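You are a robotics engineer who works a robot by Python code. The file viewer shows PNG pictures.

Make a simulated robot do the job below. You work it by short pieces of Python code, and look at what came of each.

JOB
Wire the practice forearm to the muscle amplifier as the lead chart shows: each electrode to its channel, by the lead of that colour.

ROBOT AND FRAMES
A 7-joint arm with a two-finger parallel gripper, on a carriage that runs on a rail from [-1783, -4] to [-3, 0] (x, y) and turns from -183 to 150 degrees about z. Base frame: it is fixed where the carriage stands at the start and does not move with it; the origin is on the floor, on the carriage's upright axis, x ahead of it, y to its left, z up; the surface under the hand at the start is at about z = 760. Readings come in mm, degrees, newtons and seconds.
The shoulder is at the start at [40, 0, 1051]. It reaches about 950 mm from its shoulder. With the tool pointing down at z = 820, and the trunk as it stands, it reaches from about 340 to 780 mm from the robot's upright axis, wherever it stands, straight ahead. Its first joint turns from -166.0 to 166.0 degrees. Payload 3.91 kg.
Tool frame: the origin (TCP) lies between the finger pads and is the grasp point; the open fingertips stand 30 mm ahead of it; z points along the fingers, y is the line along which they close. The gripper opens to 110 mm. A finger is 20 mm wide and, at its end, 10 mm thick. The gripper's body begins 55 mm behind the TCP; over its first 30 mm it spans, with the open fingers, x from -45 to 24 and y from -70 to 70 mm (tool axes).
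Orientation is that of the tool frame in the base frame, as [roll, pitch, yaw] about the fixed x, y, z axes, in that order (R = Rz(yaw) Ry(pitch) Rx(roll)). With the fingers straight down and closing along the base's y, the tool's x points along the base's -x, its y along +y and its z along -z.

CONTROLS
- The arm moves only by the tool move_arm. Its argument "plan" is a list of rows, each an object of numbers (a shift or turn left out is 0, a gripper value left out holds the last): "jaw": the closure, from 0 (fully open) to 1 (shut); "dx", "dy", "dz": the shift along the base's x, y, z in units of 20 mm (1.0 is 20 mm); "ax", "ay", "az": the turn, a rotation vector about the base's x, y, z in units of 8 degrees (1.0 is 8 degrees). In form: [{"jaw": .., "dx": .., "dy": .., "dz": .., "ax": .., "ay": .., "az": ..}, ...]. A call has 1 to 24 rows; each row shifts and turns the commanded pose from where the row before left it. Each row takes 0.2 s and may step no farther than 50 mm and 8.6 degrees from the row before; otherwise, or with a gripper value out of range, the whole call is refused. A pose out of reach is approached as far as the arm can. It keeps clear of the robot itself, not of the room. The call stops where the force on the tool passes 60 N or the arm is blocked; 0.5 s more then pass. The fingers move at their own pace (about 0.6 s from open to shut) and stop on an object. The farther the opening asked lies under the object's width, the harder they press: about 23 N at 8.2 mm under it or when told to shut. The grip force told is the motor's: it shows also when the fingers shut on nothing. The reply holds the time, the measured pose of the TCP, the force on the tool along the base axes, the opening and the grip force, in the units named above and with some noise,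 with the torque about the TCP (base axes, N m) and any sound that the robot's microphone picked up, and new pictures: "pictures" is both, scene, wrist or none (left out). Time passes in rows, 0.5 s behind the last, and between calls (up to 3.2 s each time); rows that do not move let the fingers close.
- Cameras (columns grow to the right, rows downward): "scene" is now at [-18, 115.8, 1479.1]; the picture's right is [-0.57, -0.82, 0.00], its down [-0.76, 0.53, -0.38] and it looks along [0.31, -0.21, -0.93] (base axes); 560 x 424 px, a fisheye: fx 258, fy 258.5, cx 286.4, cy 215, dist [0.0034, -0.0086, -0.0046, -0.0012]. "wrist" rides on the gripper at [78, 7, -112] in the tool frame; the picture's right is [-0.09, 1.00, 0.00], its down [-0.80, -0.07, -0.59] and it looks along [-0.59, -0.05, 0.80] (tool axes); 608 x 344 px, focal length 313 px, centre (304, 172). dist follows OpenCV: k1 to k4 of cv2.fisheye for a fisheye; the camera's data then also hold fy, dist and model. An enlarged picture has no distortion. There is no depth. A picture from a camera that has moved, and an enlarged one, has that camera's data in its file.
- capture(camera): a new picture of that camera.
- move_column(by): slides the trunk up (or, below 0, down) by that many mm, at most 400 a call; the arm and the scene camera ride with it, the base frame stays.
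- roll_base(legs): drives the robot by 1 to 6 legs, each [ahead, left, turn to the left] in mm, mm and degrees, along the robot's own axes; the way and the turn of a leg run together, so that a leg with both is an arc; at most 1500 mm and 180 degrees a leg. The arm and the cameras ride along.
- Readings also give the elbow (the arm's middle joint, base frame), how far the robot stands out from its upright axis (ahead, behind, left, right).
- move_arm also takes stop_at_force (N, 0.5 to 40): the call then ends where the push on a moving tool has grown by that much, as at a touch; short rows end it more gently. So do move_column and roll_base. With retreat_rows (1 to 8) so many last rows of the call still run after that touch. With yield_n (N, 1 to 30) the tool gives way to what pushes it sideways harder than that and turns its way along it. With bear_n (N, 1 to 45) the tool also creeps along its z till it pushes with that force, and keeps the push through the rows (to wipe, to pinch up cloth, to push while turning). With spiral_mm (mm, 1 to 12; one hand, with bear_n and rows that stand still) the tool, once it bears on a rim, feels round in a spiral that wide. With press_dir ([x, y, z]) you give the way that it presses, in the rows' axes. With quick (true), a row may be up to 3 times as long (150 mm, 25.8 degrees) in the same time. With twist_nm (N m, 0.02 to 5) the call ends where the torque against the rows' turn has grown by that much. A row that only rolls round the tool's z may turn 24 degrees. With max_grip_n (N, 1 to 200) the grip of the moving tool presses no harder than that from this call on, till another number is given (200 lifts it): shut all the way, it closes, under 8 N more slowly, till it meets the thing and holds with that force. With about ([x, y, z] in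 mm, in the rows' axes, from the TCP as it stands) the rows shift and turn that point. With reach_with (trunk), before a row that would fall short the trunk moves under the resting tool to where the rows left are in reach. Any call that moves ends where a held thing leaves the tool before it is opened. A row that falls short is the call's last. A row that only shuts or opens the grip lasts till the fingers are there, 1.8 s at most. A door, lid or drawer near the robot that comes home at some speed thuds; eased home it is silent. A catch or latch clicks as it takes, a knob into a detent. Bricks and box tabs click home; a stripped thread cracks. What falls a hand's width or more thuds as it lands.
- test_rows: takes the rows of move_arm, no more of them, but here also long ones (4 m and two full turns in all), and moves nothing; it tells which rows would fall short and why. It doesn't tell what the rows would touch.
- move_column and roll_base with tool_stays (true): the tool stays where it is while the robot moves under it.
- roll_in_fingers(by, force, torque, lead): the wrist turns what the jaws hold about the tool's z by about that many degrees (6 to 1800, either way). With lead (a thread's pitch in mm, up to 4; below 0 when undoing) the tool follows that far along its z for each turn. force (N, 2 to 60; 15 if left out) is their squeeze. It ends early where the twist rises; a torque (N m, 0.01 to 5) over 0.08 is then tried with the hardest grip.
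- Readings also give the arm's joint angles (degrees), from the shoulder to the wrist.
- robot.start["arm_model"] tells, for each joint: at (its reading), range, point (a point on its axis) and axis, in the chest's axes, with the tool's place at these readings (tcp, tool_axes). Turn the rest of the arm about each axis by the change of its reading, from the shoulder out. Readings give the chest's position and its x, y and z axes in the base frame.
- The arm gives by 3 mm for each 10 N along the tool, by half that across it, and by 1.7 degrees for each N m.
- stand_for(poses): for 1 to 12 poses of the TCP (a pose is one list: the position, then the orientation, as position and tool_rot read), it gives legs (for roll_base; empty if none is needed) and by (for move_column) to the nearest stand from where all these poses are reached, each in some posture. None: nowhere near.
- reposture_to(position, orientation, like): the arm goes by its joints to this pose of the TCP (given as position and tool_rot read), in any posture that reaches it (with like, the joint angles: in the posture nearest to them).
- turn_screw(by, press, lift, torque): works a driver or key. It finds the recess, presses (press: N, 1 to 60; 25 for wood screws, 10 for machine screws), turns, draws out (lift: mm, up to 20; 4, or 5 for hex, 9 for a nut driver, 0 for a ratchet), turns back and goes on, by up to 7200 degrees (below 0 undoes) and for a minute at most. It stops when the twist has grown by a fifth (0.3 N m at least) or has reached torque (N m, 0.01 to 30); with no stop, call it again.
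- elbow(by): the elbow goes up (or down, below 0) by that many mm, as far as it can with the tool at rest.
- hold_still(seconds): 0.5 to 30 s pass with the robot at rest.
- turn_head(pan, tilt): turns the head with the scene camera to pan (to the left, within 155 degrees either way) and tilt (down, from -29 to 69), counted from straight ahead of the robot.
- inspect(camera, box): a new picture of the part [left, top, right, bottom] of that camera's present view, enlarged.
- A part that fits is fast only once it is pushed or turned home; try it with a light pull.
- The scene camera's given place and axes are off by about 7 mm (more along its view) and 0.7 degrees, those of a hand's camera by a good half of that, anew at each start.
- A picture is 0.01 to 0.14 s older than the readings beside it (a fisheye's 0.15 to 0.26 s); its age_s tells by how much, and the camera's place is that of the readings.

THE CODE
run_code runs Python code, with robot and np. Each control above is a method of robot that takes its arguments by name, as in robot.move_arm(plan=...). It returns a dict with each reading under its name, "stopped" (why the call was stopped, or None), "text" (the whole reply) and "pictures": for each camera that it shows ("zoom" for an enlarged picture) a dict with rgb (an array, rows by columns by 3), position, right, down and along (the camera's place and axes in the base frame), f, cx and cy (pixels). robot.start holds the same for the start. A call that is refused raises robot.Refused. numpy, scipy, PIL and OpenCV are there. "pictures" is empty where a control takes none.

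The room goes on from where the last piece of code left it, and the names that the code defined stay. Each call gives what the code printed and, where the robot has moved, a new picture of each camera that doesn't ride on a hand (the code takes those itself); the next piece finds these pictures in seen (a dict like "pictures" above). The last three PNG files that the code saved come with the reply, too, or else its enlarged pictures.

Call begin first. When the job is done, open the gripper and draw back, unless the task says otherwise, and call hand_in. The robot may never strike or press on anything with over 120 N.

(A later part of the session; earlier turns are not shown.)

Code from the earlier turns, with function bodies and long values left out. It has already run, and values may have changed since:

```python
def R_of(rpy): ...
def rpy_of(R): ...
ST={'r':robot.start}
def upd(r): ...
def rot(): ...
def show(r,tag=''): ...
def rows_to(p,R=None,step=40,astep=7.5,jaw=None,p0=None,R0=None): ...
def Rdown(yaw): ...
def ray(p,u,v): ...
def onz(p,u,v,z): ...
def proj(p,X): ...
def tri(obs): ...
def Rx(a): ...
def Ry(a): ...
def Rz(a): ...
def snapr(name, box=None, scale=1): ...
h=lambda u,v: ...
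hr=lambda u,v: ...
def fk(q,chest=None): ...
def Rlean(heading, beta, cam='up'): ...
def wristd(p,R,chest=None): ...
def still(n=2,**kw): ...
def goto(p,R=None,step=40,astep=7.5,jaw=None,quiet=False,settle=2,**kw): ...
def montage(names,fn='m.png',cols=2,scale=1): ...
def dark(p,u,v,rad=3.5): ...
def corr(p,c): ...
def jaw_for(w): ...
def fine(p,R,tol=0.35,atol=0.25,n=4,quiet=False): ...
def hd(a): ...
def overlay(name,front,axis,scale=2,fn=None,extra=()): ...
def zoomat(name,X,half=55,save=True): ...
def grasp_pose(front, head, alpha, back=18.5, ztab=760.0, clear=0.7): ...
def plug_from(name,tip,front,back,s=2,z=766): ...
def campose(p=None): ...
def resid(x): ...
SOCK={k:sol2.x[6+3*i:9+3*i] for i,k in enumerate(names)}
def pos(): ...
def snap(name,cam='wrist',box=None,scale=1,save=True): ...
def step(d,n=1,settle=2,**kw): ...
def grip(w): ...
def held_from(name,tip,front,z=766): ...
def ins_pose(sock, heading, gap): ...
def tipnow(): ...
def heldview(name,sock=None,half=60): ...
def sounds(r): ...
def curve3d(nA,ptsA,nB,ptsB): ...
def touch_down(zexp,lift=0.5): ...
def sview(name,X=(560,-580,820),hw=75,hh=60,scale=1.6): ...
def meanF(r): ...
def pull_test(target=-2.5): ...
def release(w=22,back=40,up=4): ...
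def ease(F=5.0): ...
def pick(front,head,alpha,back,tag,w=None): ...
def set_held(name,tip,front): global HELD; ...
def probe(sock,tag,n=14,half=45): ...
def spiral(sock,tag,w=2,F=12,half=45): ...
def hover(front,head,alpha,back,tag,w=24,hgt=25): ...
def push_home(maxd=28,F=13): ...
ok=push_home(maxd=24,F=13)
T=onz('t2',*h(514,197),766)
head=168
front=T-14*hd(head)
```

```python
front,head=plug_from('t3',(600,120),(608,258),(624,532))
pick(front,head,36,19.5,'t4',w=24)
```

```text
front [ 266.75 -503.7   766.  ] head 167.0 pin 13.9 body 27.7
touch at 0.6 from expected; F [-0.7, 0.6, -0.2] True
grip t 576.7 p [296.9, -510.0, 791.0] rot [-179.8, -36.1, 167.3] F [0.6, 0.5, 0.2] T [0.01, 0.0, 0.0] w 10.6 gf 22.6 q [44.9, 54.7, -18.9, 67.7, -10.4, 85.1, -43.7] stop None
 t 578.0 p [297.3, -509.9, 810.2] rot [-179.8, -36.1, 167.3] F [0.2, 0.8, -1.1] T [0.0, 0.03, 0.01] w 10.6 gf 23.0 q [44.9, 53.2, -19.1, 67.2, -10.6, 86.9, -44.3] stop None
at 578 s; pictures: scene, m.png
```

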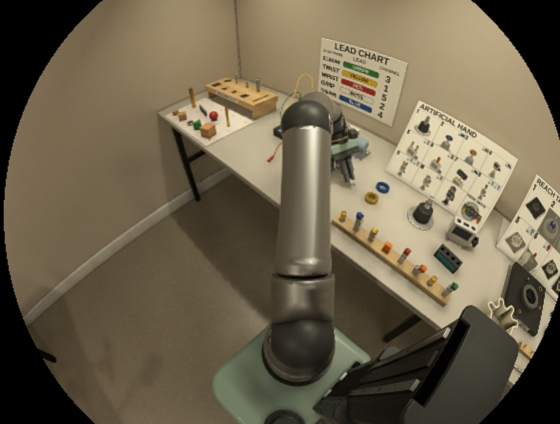

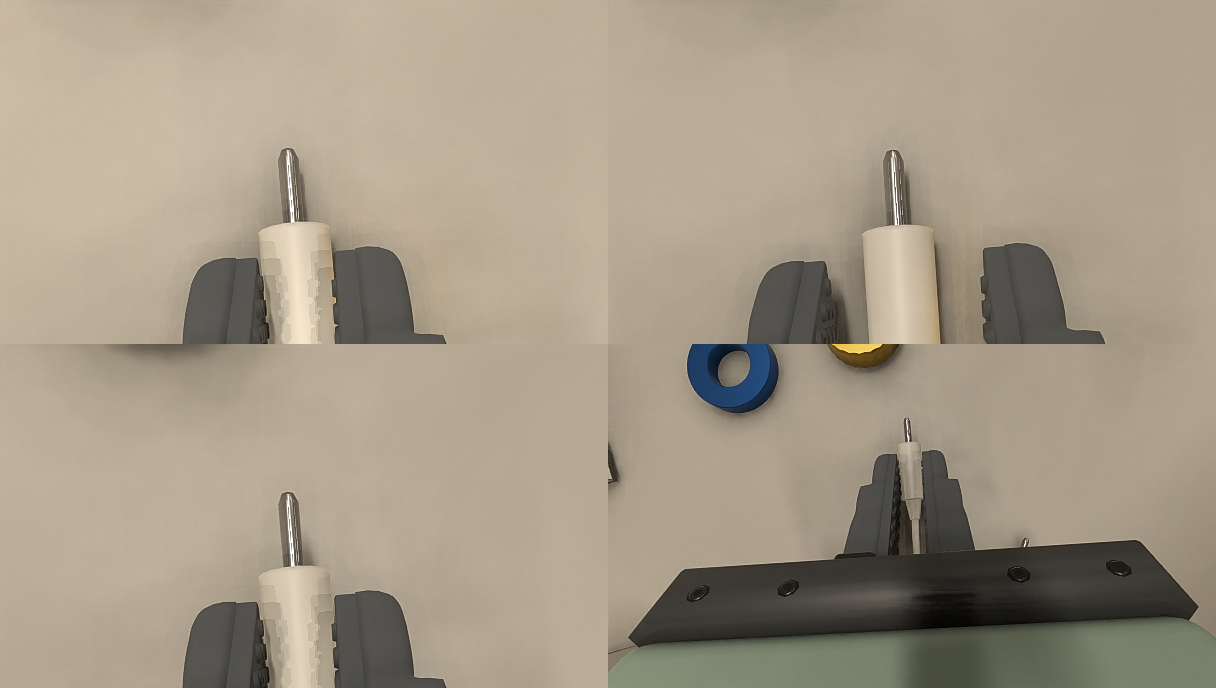

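```python
set_held('t4b',(287.5,148),(295,227))
pi_,Ri=ins_pose('GRIP',-48,4); print(pi_,wristd(pi_,Ri))
r=goto([335,-510,890],rot(),step=12)
r=goto([385,-530,1020],Rlean(-15,0,'low'),step=12,astep=4)
snap('t5',save=False)
r=goto([402,-630,1030],Rlean(-35,30,'low'),step=12,astep=4)
snap('t6',save=False)
r=goto([440,-672,990],Ri,step=12,astep=4)
snap('t7',save=False)
r=goto(pi_+[0,0,25],Ri,step=8,astep=4)
snap('t8',save=False)
montage(['t5','t6','t7','t8'])
sview('s1',X=(520,-560,860))
r=goto(pi_+[0,0,3]-1.2*Ri[:,1]+1.2*hd(-48),Ri,step=4); print(tipnow()-SOCK['GRIP'])
heldview('t9','GRIP',half=45);
```

```text
tip in tool [21.34  0.   46.75] front [10.6   0.33 38.88] axis [0.81 0.   0.59] seen axis [ 0.81 -0.02  0.59]
[ 462.57 -678.27  908.05] 646.6929058452944
 t 580.1 p [335.6, -510.3, 890.8] rot [-179.8, -36.1, 167.3] F [-0.2, 0.5, 0.2] T [0.0, -0.02, 0.03] w 10.6 gf 23.1 q [43.9, 52.8, -18.9, 54.3, -10.6, 100.4, -45.8] stop None
 t 583.1 p [384.5, -531.0, 1019.4] rot [179.5, -0.3, 164.8] F [-0.2, -0.3, 0.8] T [-0.01, 0.02, -0.02] w 10.6 gf 23.3 q [52.1, 40.9, -11.4, 47.8, 7.6, 92.4, -45.4] stop None
 t 586.0 p [402.4, -630.0, 1031.1] rot [-179.8, 30.0, 145.0] F [-1.3, -0.4, 0.1] T [0.0, -0.02, 0.04] w 10.6 gf 23.3 q [59.9, 40.6, -8.9, 50.7, 22.6, 63.8, -35.8] stop None
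 t 587.8 p [439.7, -672.6, 989.4] rot [179.9, 53.8, 132.3] F [-0.5, 0.4, 0.6] T [0.02, 0.01, 0.02] w 10.6 gf 22.6 q [61.3, 38.8, -1.8, 69.1, 34.9, 22.7, -40.6] stop None
 t 589.9 p [463.3, -678.1, 931.6] rot [179.8, 53.9, 131.6] F [-0.1, -0.3, -0.1] T [0.01, -0.01, -0.03] w 10.6 gf 23.0 q [61.0, 44.0, 0.7, 69.3, 35.7, 16.6, -42.3] stop None
 t 591.6 p [461.7, -679.3, 912.7] rot [179.8, 53.9, 131.6] F [-0.5, -0.9, 0.4] T [-0.02, -0.01, -0.01] w 10.6 gf 22.8 q [62.6, 45.2, 3.2, 70.3, 36.2, 14.3, -44.3] stop None
[-0.88 -1.16  8.49]
at 592 s; pictures: scene, m.png, s1.png, t9.png
```

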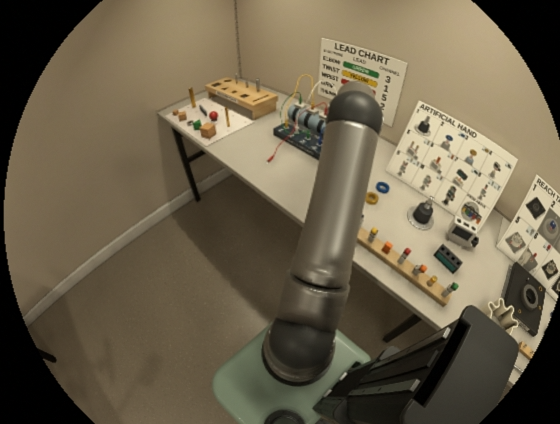

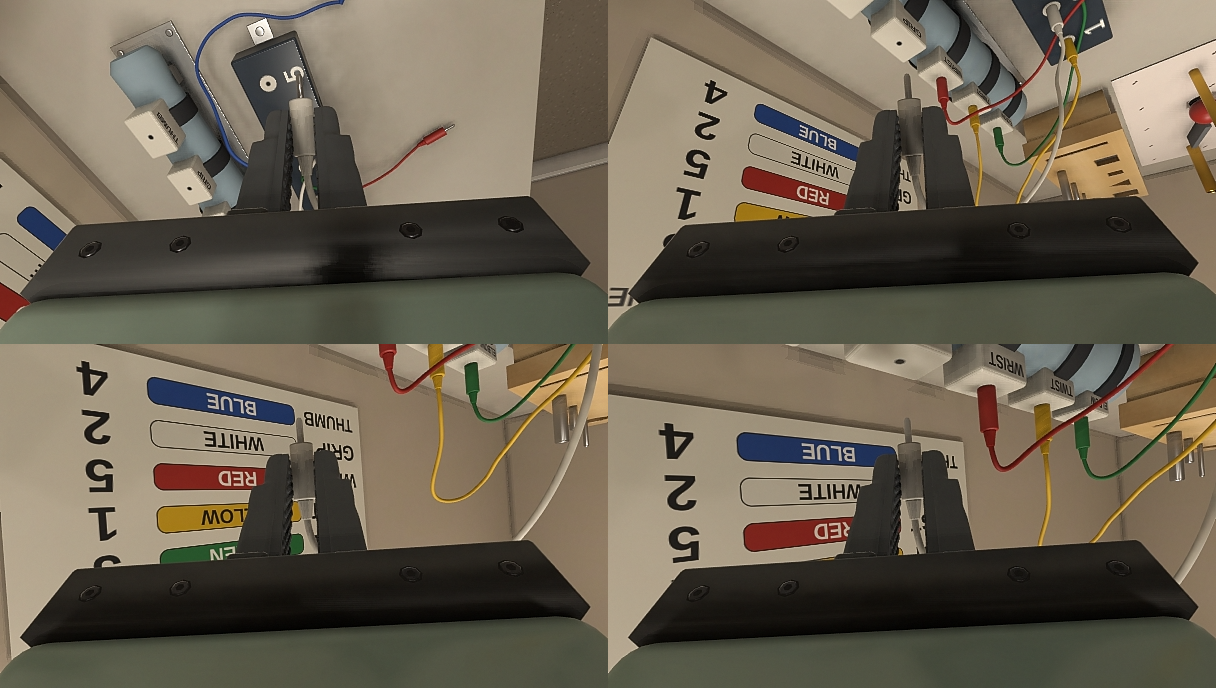

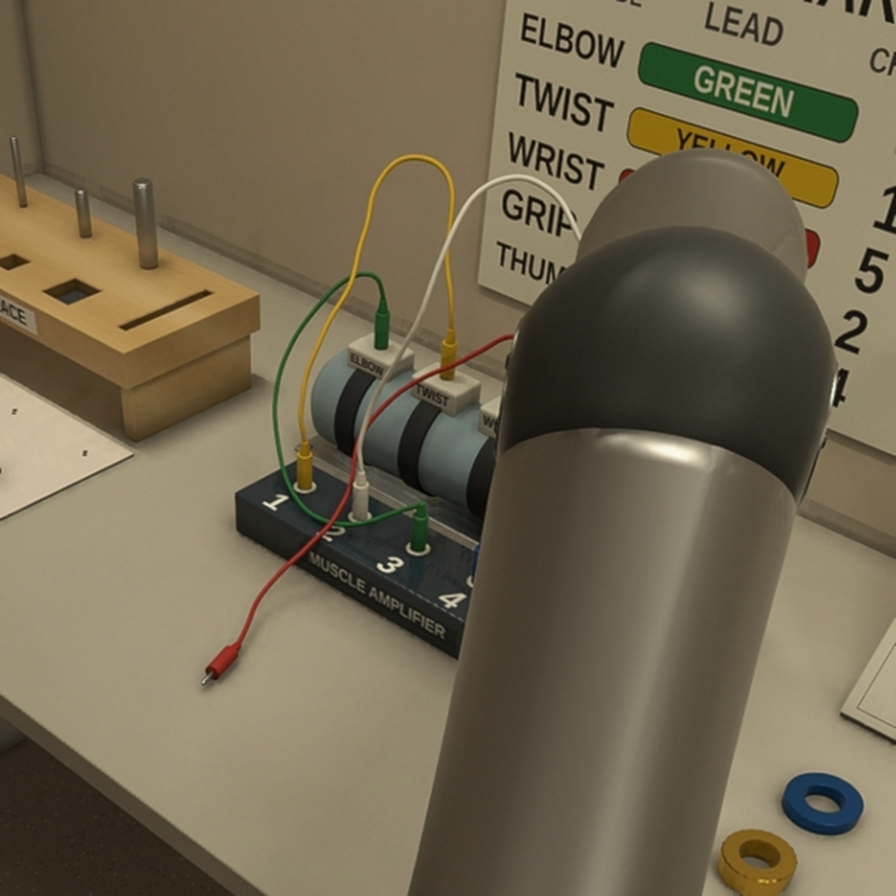

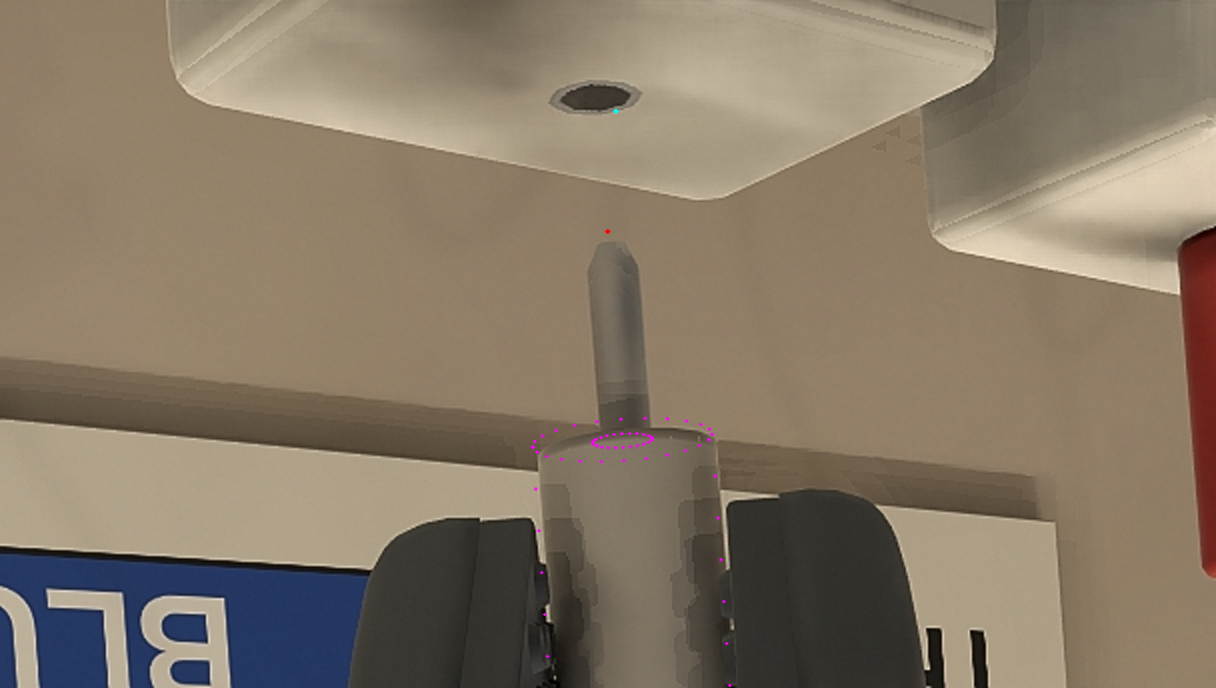

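```python
r=step(np.array([0,0,-5.5])-0.3*rot()[:,1]+0.6*hd(-48),3); print(tipnow()-SOCK['GRIP'])
probe('GRIP','t10')
```

```text
[-1.58 -1.86  3.21]
 t 595.8 p [463.4, -680.4, 898.0] rot [179.9, 53.9, 131.6] F [0.2, -0.1, -0.4] T [-0.03, -0.01, 0.0] w 10.6 gf 22.9 q [63.6, 46.2, 5.0, 70.9, 36.4, 12.6, -45.7] stop stopped in row 13: the force on the tool changed by as much as was asked; the commanded pose now lies on the row's line, as far along as the tool got
[ 0.12 -1.77 -5.97]
at 596 s; pictures: scene, t10.png
```

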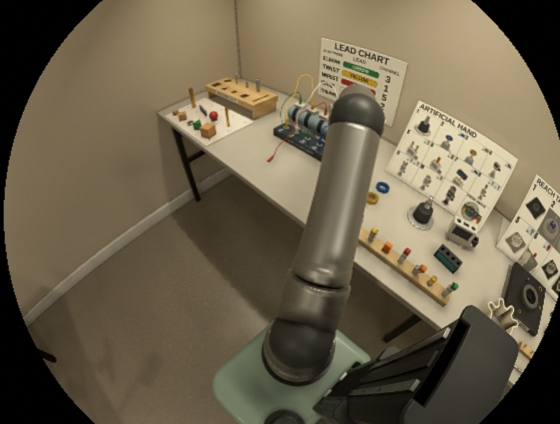

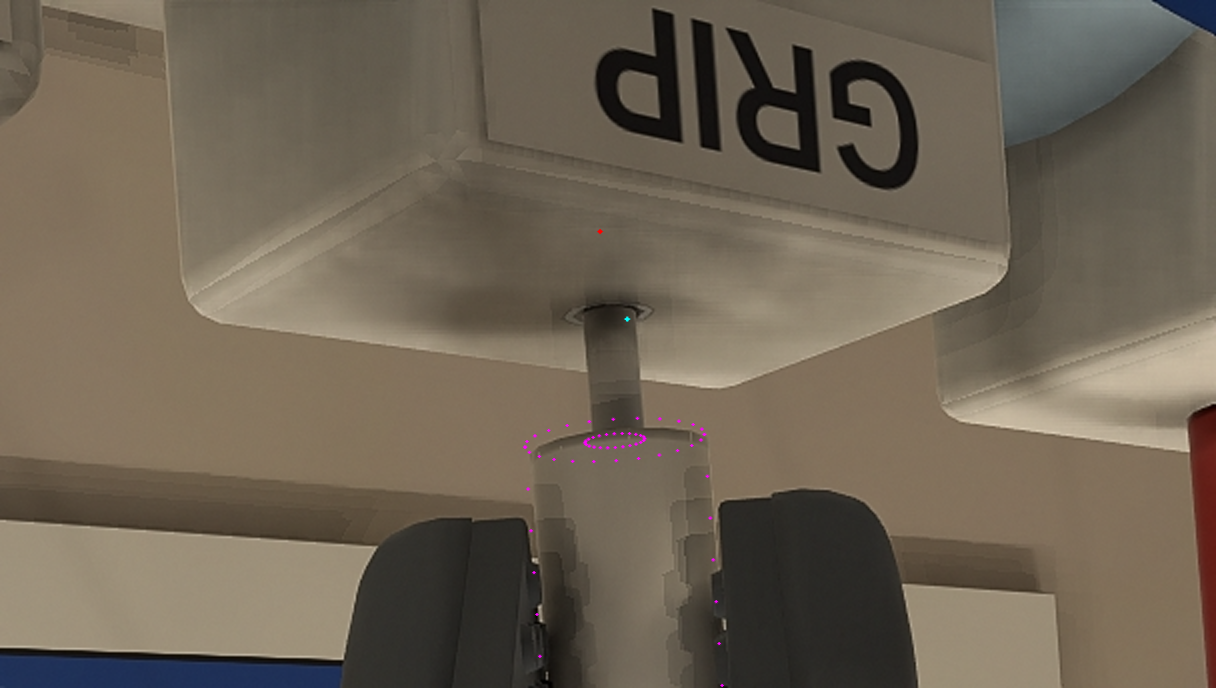

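```python
ok=push_home(maxd=24,F=13); print(ok)
heldview('t11','GRIP',half=45)
if ok:
    ease(); release(back=38,up=0)
    zoomat('t12',SOCK['GRIP']+[0,0,12],half=35,save=False); snap('t13',save=False)
    r=goto(pos()+[-35,25,45],rot(),step=10)
    r=goto([340,-520,980],Rlean(-30,15,'low'),step=15,astep=5,jaw=jaw_for(70))
    snap('t14',save=False); montage(['t12','t13','t14'])
    sview('s1',X=(520,-560,860))
```

```text
push -0.2 [-0.01  0.1   3.21] [] False
  push -3.9 [ 0.09 -0.05  4.95] [] False
  push -4.9 [ 0.17 -0.22  7.08] [] False
  push -9.0 [-1.11  1.54  7.09] ['heard: snap'] False
  push -10.4 [0.43 0.43 8.44] [] False
  push -10.3 [-0.05  0.26 12.79] [] False
True
eased to [0.44 0.53 8.42]
grip t 611.7 p [461.7, -680.2, 887.9] rot [179.9, 54.6, 131.7] F [0.6, 0.1, 0.2] T [-0.01, 0.0, 0.01] w 21.9 gf 0.2 q [65.4, 46.9, 7.9, 71.9, 36.5, 10.3, -47.5] stop None
 t 613.2 p [441.1, -657.6, 906.5] rot [179.9, 54.0, 131.9] F [0.7, 1.3, 0.2] T [-0.01, -0.02, 0.0] w 21.9 gf 0.0 q [68.1, 41.3, 10.6, 79.2, 36.6, 9.0, -48.9] stop None
['mean force: [-0.36, 0.02, 0.07]']
 t 615.2 p [406.4, -631.6, 951.0] rot [179.9, 54.0, 131.9] F [0.3, 0.2, -0.3] T [-0.03, 0.03, 0.0] w 21.9 gf 0.0 q [72.1, 32.9, 12.7, 86.7, 36.7, 10.7, -49.6] stop None
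 t 617.5 p [340.6, -520.5, 979.1] rot [-179.9, 14.7, 150.1] F [0.2, -0.3, 0.1] T [-0.03, -0.01, -0.01] w 69.3 gf 0.1 q [58.6, 25.9, -5.8, 79.8, 11.9, 62.5, -38.1] stop None
at 618 s; pictures: scene, t11.png, m.png, s1.png
```

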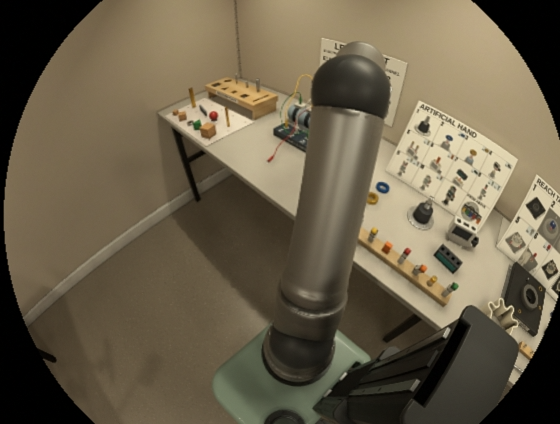

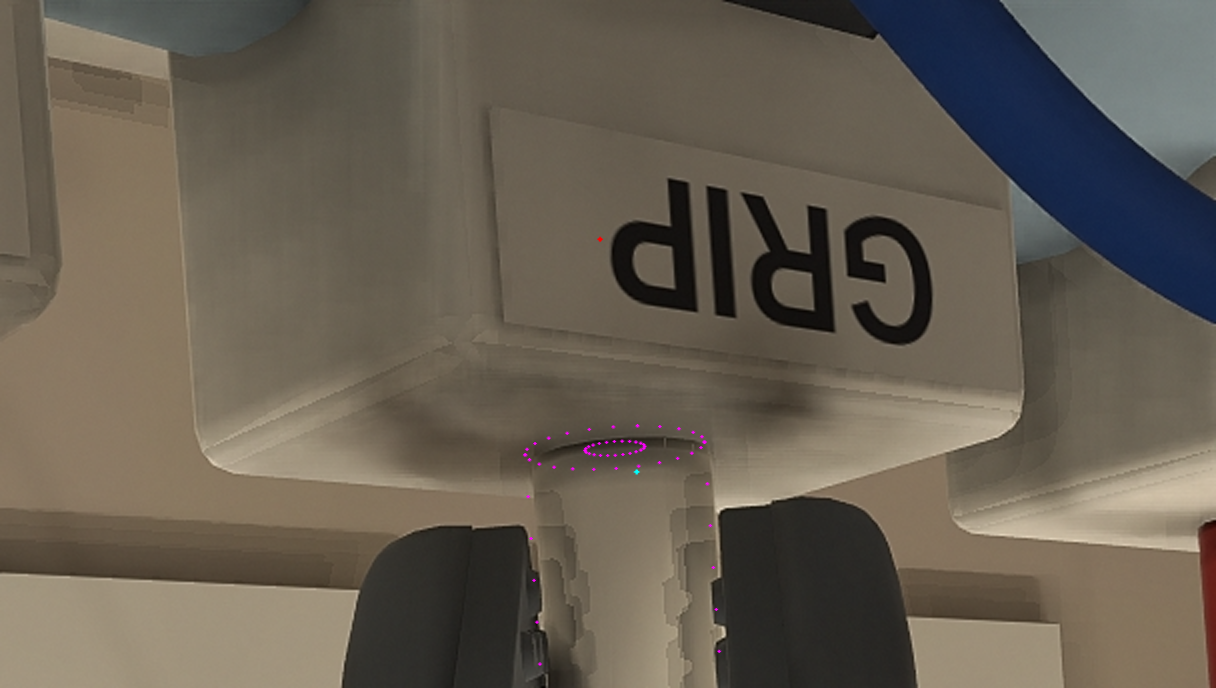

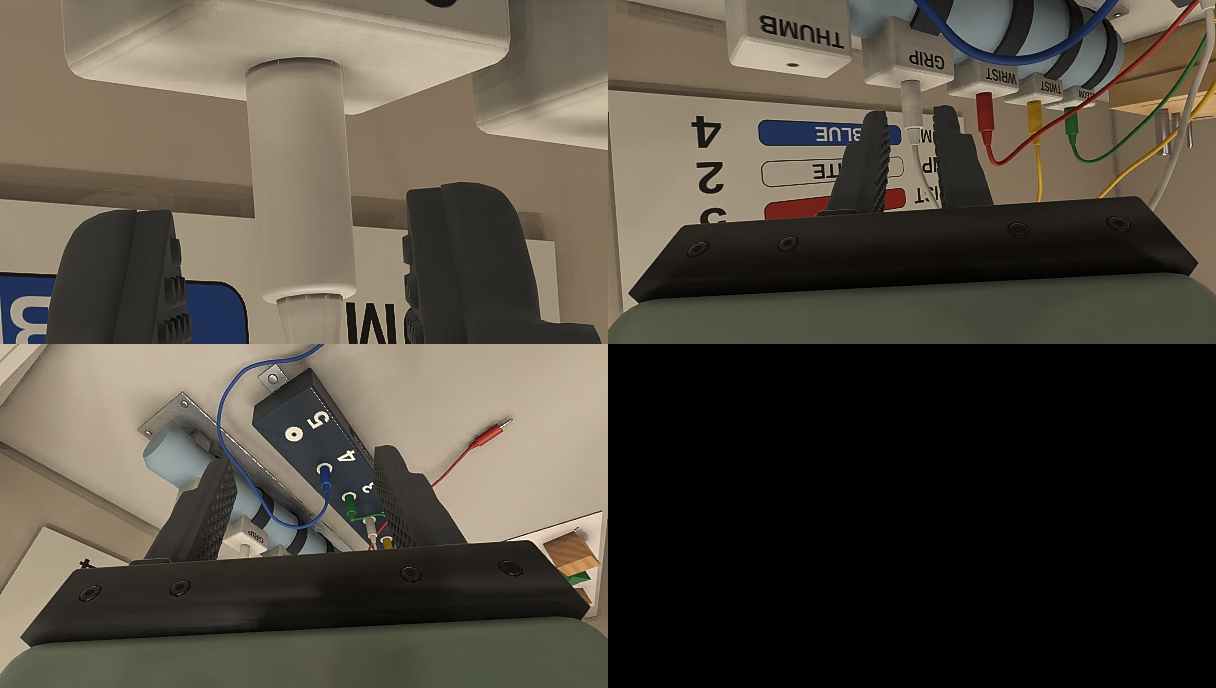

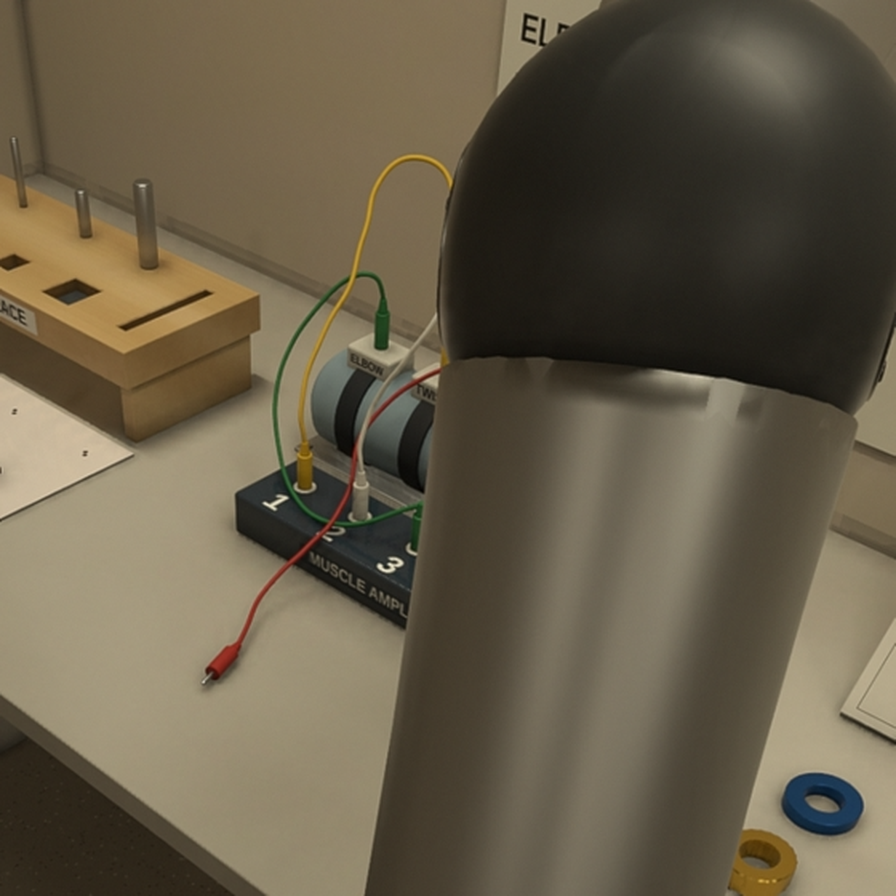

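```python
T=onz('t2',*h(674,362),766); F=onz('t2',*h(662,394),766); print(T,F)
head=np.degrees(np.arctan2(*(T-F)[1::-1])); print(head)
r=goto([345,-470,930],Rlean(-30,0,'low'),step=15,astep=5,jaw=jaw_for(50))
pg,Rg=grasp_pose(F,head,30,back=20); print(pg,wristd(pg,Rg))
r=goto(pg+np.array([0,0,70])+12*hd(head),Rlean(head,25,'up'),step=15,astep=5)
snap('u1',scale=2);
```

```text
[ 333.01 -455.68  766.  ] [ 344.73 -463.47  766.  ]
146.37224282669902
 t 619.0 p [344.4, -470.6, 931.2] rot [-179.9, 0.1, 150.1] F [-0.3, 0.1, 1.4] T [-0.01, 0.0, -0.02] w 50.3 gf 0.0 q [51.6, 28.0, -7.8, 83.4, 3.9, 68.8, -30.0] stop None
[ 369.2  -479.75  791.68] 680.0139977850982
 t 620.8 p [358.5, -474.3, 860.7] rot [180.0, -25.1, 146.2] F [-0.4, -0.5, -0.7] T [0.0, 0.04, -0.02] w 50.3 gf 0.1 q [47.7, 47.6, -10.4, 64.2, -1.6, 92.1, -22.2] stop None
at 621 s; pictures: scene, u1.png
```

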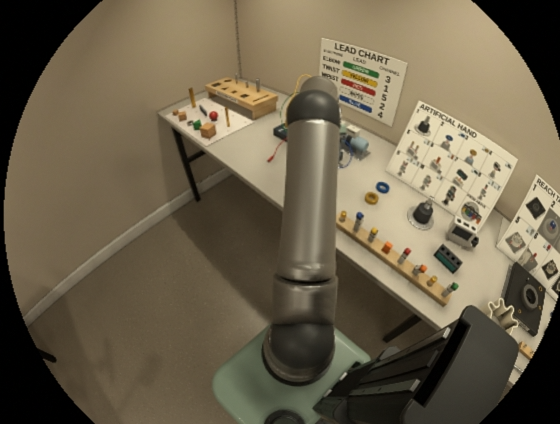

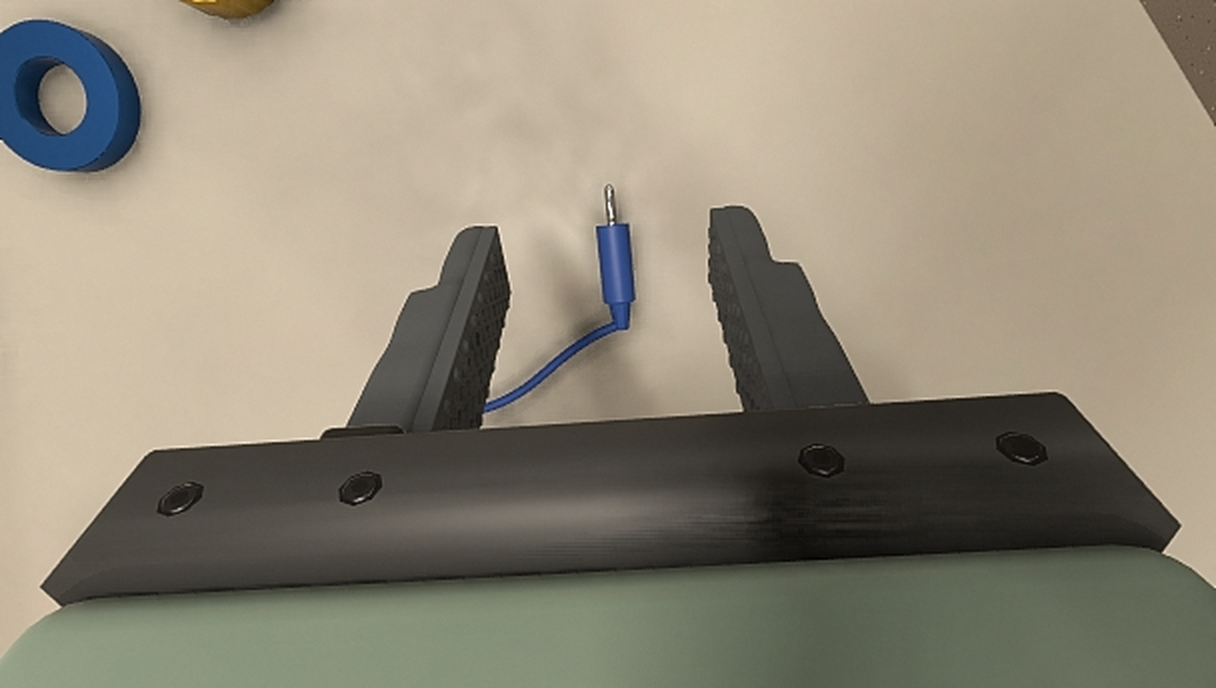

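```python
front,head=plug_from('u1',(609,184),(612,227),(619,301))
hover(front,head,25,19,'u2')
```

```text
front [ 344.39 -463.1   766.  ] head 146.7 pin 15.0 body 26.7
grasp [ 367.01 -477.96  792.12] wrist 662.8782274883763
 t 622.1 p [366.9, -477.8, 816.3] rot [179.9, -25.2, 146.6] F [0.0, 0.6, 0.1] T [-0.03, 0.0, 0.0] w 24.4 gf 0.1 q [47.5, 51.3, -10.0, 64.4, -1.3, 88.2, -21.8] stop None
at 622 s; pictures: scene, u2.png
```

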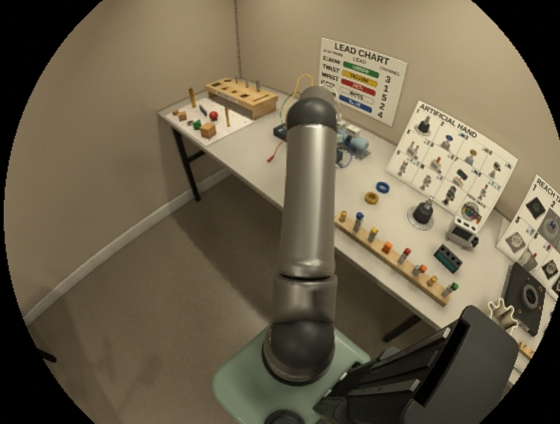

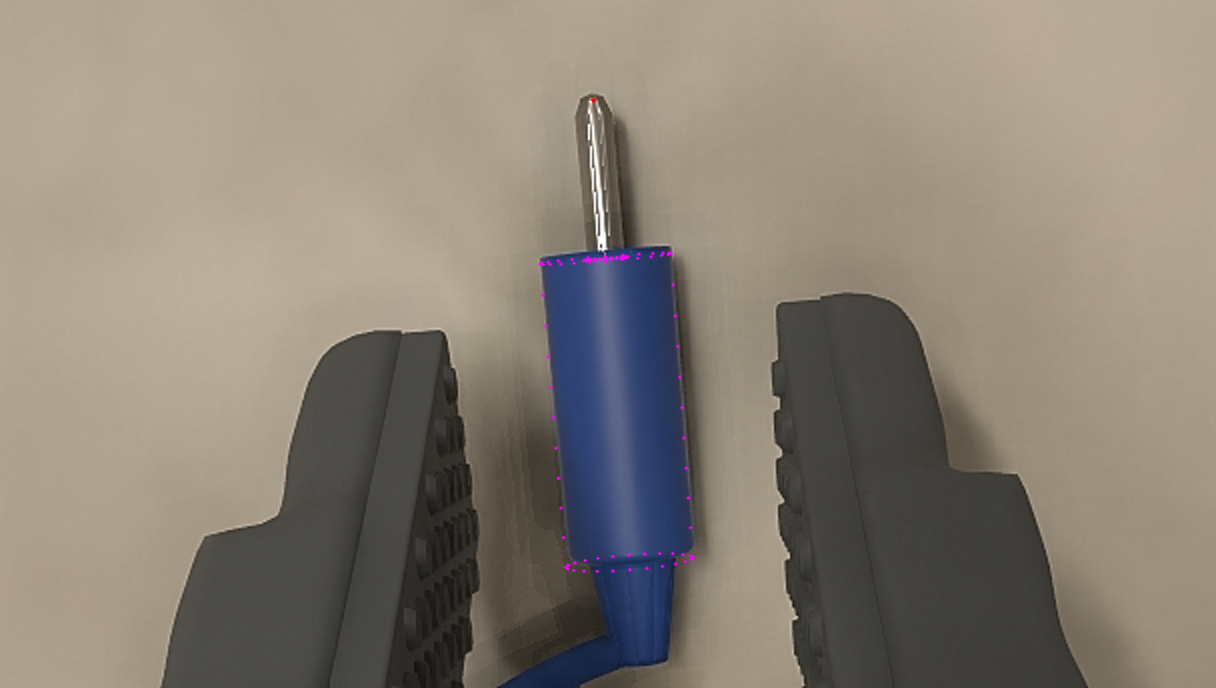

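```python
front,head=plug_from('u2',(592,95),(605,253),(632,555))
pick(front,head,25,19,'u3')
```

```text
front [ 343.94 -462.84  766.  ] head 147.2 pin 13.9 body 27.9
touch at -0.2 from expected; F [-0.7, -0.4, 0.0] True
grip t 628.1 p [366.6, -479.4, 793.1] rot [-180.0, -24.6, 147.6] F [0.0, 0.0, 1.0] T [0.01, 0.03, -0.01] w 10.9 gf 22.8 q [47.5, 52.5, -9.9, 66.2, -1.5, 84.7, -22.3] stop None
 t 629.4 p [366.8, -478.8, 811.8] rot [-180.0, -24.6, 147.6] F [-0.6, 1.0, 0.2] T [-0.01, 0.01, 0.0] w 10.9 gf 22.9 q [47.4, 51.1, -10.0, 65.4, -1.6, 86.8, -22.5] stop None
at 629 s; pictures: scene, m.png
```

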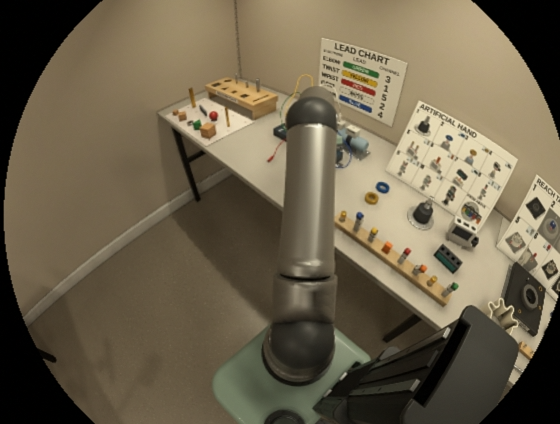

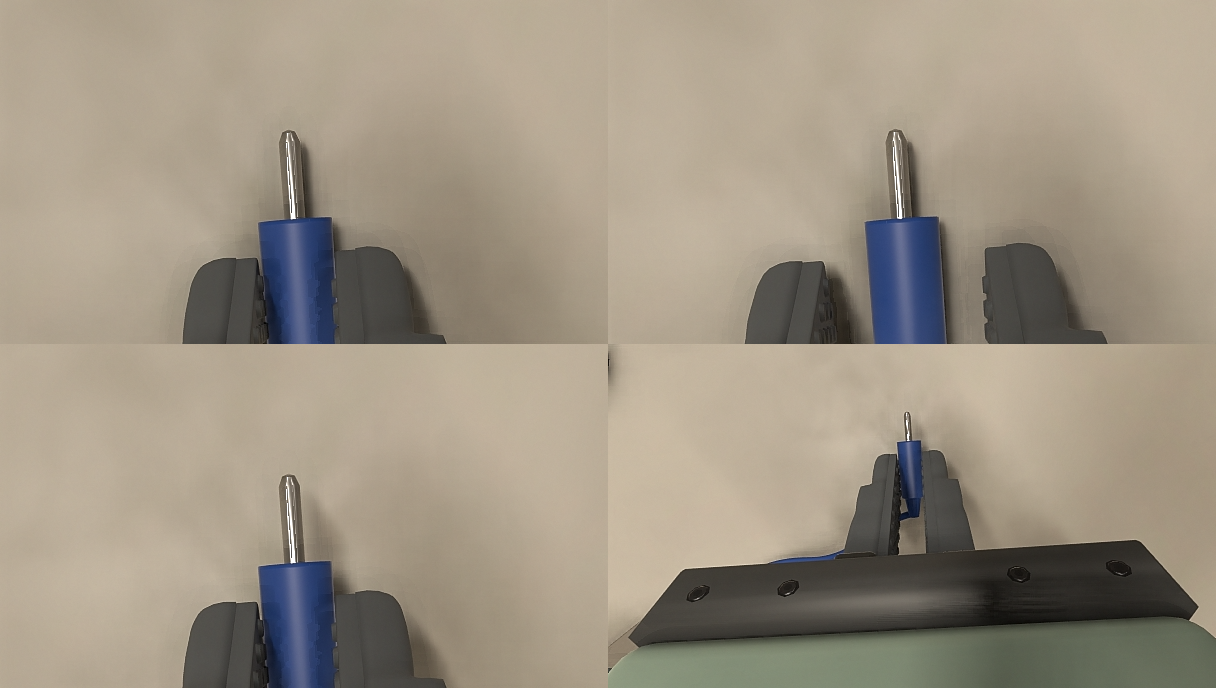

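```python
set_held('u3b',(288,130),(295,220))
pi_,Ri=ins_pose('THUMB',-55,4); print(pi_,wristd(pi_,Ri))
r=goto([345,-475,900],Rlean(148,15,'up'),step=12,astep=4)
r=goto([345,-520,1000],Rlean(-38,10,'low'),step=12,astep=4)
snap('u4',save=False)
r=goto([365,-620,1040],Rlean(-50,45,'low'),step=12,astep=4)
snap('u5',save=False)
r=goto([385,-668,1010],Ri,step=12,astep=4)
snap('u6',save=False)
r=goto(pi_+[0,0,55],Ri,step=8,astep=4)
snap('u7',save=False)
montage(['u4','u5','u6','u7'])
sview('s1',X=(440,-600,860));
```

```text
tip in tool [26.2   0.61 40.93] front [13.43  0.61 35.07] axis [0.91 0.   0.42] seen axis [0.91 0.   0.42]
[ 394.37 -675.57  904.1 ] 583.1446588248652
 t 631.5 p [345.1, -473.5, 900.6] rot [-179.8, -15.3, 147.6] F [-0.5, -0.4, -0.1] T [-0.05, 0.03, 0.0] w 10.9 gf 23.0 q [48.9, 38.1, -10.1, 73.0, -0.5, 83.2, -25.1] stop None
 t 634.1 p [345.6, -520.0, 1000.7] rot [179.7, 10.2, 142.1] F [-0.4, -0.7, -0.5] T [0.01, 0.01, 0.03] w 10.9 gf 22.7 q [55.2, 27.9, -9.0, 73.0, 9.2, 70.5, -27.4] stop None
 t 636.6 p [363.1, -620.9, 1039.0] rot [-179.8, 45.1, 130.2] F [0.3, 0.5, -0.1] T [0.02, -0.03, -0.01] w 10.9 gf 22.5 q [61.9, 26.2, -5.5, 78.2, 24.6, 33.8, -31.2] stop None
 t 638.4 p [386.1, -670.4, 1011.8] rot [179.6, 65.0, 124.4] F [-0.3, 0.0, 0.3] T [0.0, 0.0, -0.04] w 10.9 gf 23.0 q [80.4, 32.7, 22.5, 84.4, 38.2, 0.7, -51.4] stop None
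 t 640.3 p [394.6, -675.6, 958.7] rot [-179.4, 65.6, 125.4] F [-0.3, -0.3, 0.4] T [-0.03, 0.01, -0.01] w 10.9 gf 22.8 q [86.1, 39.3, 32.4, 86.2, 32.6, -7.6, -52.6] stop None
at 640 s; pictures: scene, m.png, s1.png
```

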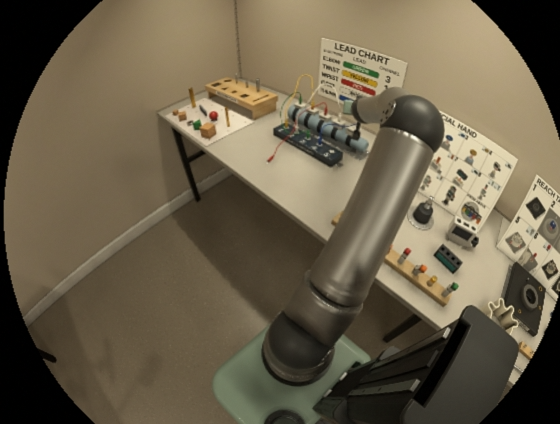

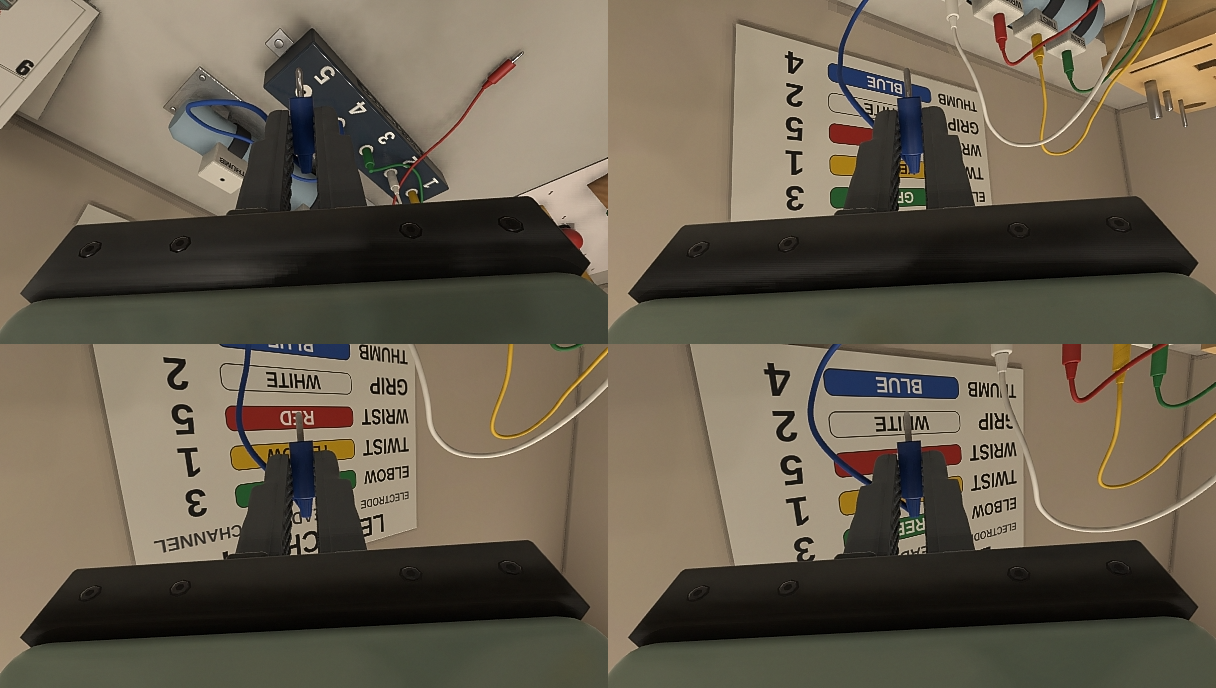

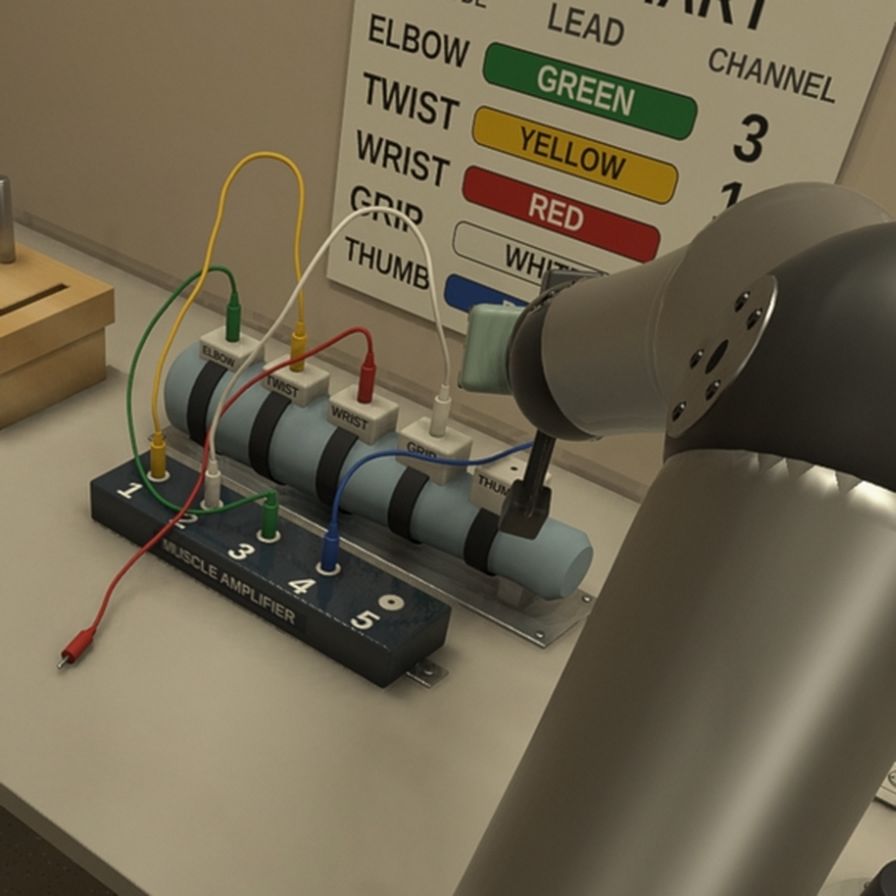

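```python
print(ST['r']['elbow'])
r=goto(pi_+[0,0,20],Ri,step=6,astep=4)
snap('u8',scale=2); sview('s1',X=(420,-660,860),hw=40,hh=32);
```

```text
[76.4, -264.8, 1187.2]
 t 642.0 p [394.7, -675.4, 922.8] rot [179.8, 65.4, 125.2] F [0.1, -0.2, -0.3] T [0.0, -0.03, -0.03] w 10.9 gf 23.2 q [89.0, 43.4, 37.0, 87.7, 28.0, -11.3, -52.0] stop None
at 642 s; pictures: scene, u8.png, s1.png
```

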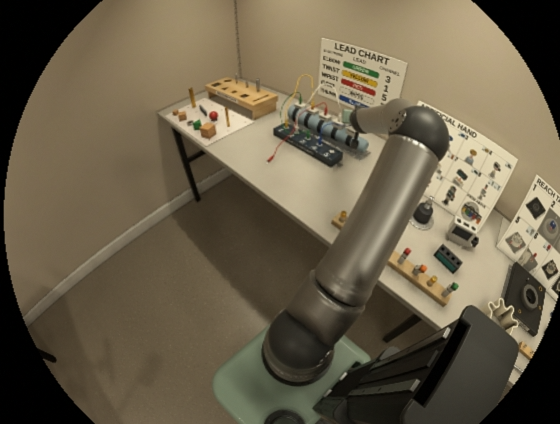

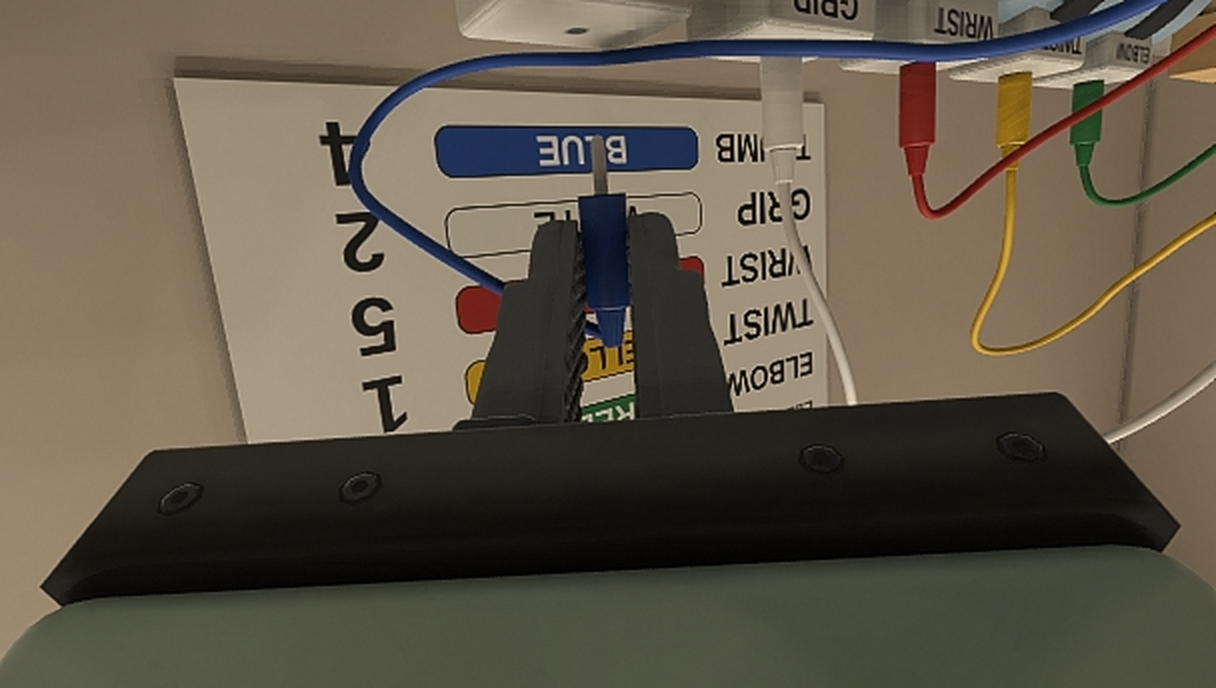

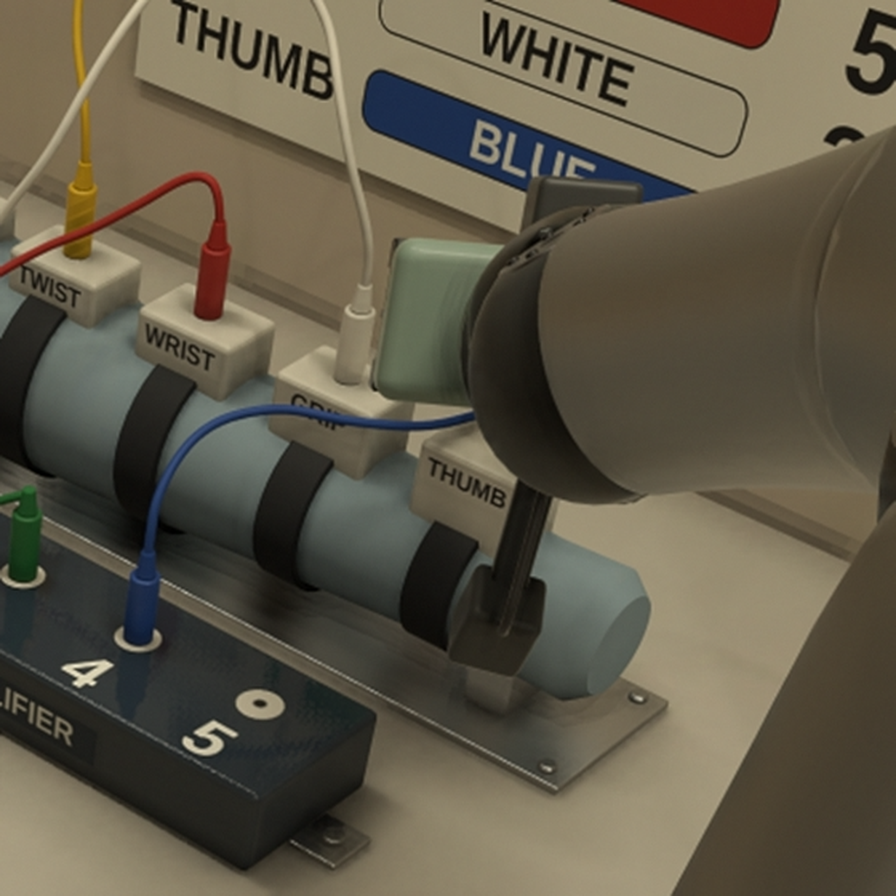

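```python
r=goto(pi_+[0,0,50],Ri,step=8)
pi_,Ri=ins_pose('THUMB',-88,4); print(pi_,wristd(pi_,Ri))
print(robot.test_rows(plan=rows_to(pi_+[-15,25,50],Ri,step=8,astep=4))['text'])
r=goto(pi_+[-15,25,50],Ri,step=8,astep=4)
r=goto(pi_+[-15,25,22],Ri,step=6,astep=4)
r=goto(pi_+[0,0,20],Ri,step=6,astep=4)
snap('u9',scale=2); sview('s1',X=(420,-660,860),hw=40,hh=32);
```

```text
t 643.4 p [393.4, -675.1, 956.2] rot [179.9, 65.3, 124.7] F [0.4, -0.2, 0.4] T [0.02, -0.01, 0.0] w 10.9 gf 23.1 q [85.8, 39.4, 31.9, 86.3, 31.7, -7.4, -51.3] stop None
[ 408.52 -670.84  904.1 ] 609.4303887071802
every row is in reach
 t 645.7 p [392.9, -645.8, 952.9] rot [179.9, 65.4, 92.0] F [-0.4, -0.3, -0.7] T [-0.01, 0.02, 0.01] w 10.9 gf 22.9 q [56.9, 35.7, 5.7, 86.7, 82.9, -34.0, -68.2] stop None
 t 647.3 p [393.9, -646.4, 924.5] rot [180.0, 65.4, 92.1] F [-0.1, 0.4, 0.1] T [-0.02, -0.02, 0.0] w 10.9 gf 22.1 q [56.2, 37.7, 4.8, 88.2, 77.9, -34.1, -61.9] stop None
 t 648.8 p [407.8, -670.4, 924.0] rot [179.9, 65.4, 92.0] F [-0.5, -0.2, -0.4] T [0.01, 0.03, -0.05] w 10.9 gf 23.1 q [56.5, 41.6, 5.1, 80.9, 82.5, -33.6, -68.0] stop None
at 649 s; pictures: scene, u9.png, s1.png
```

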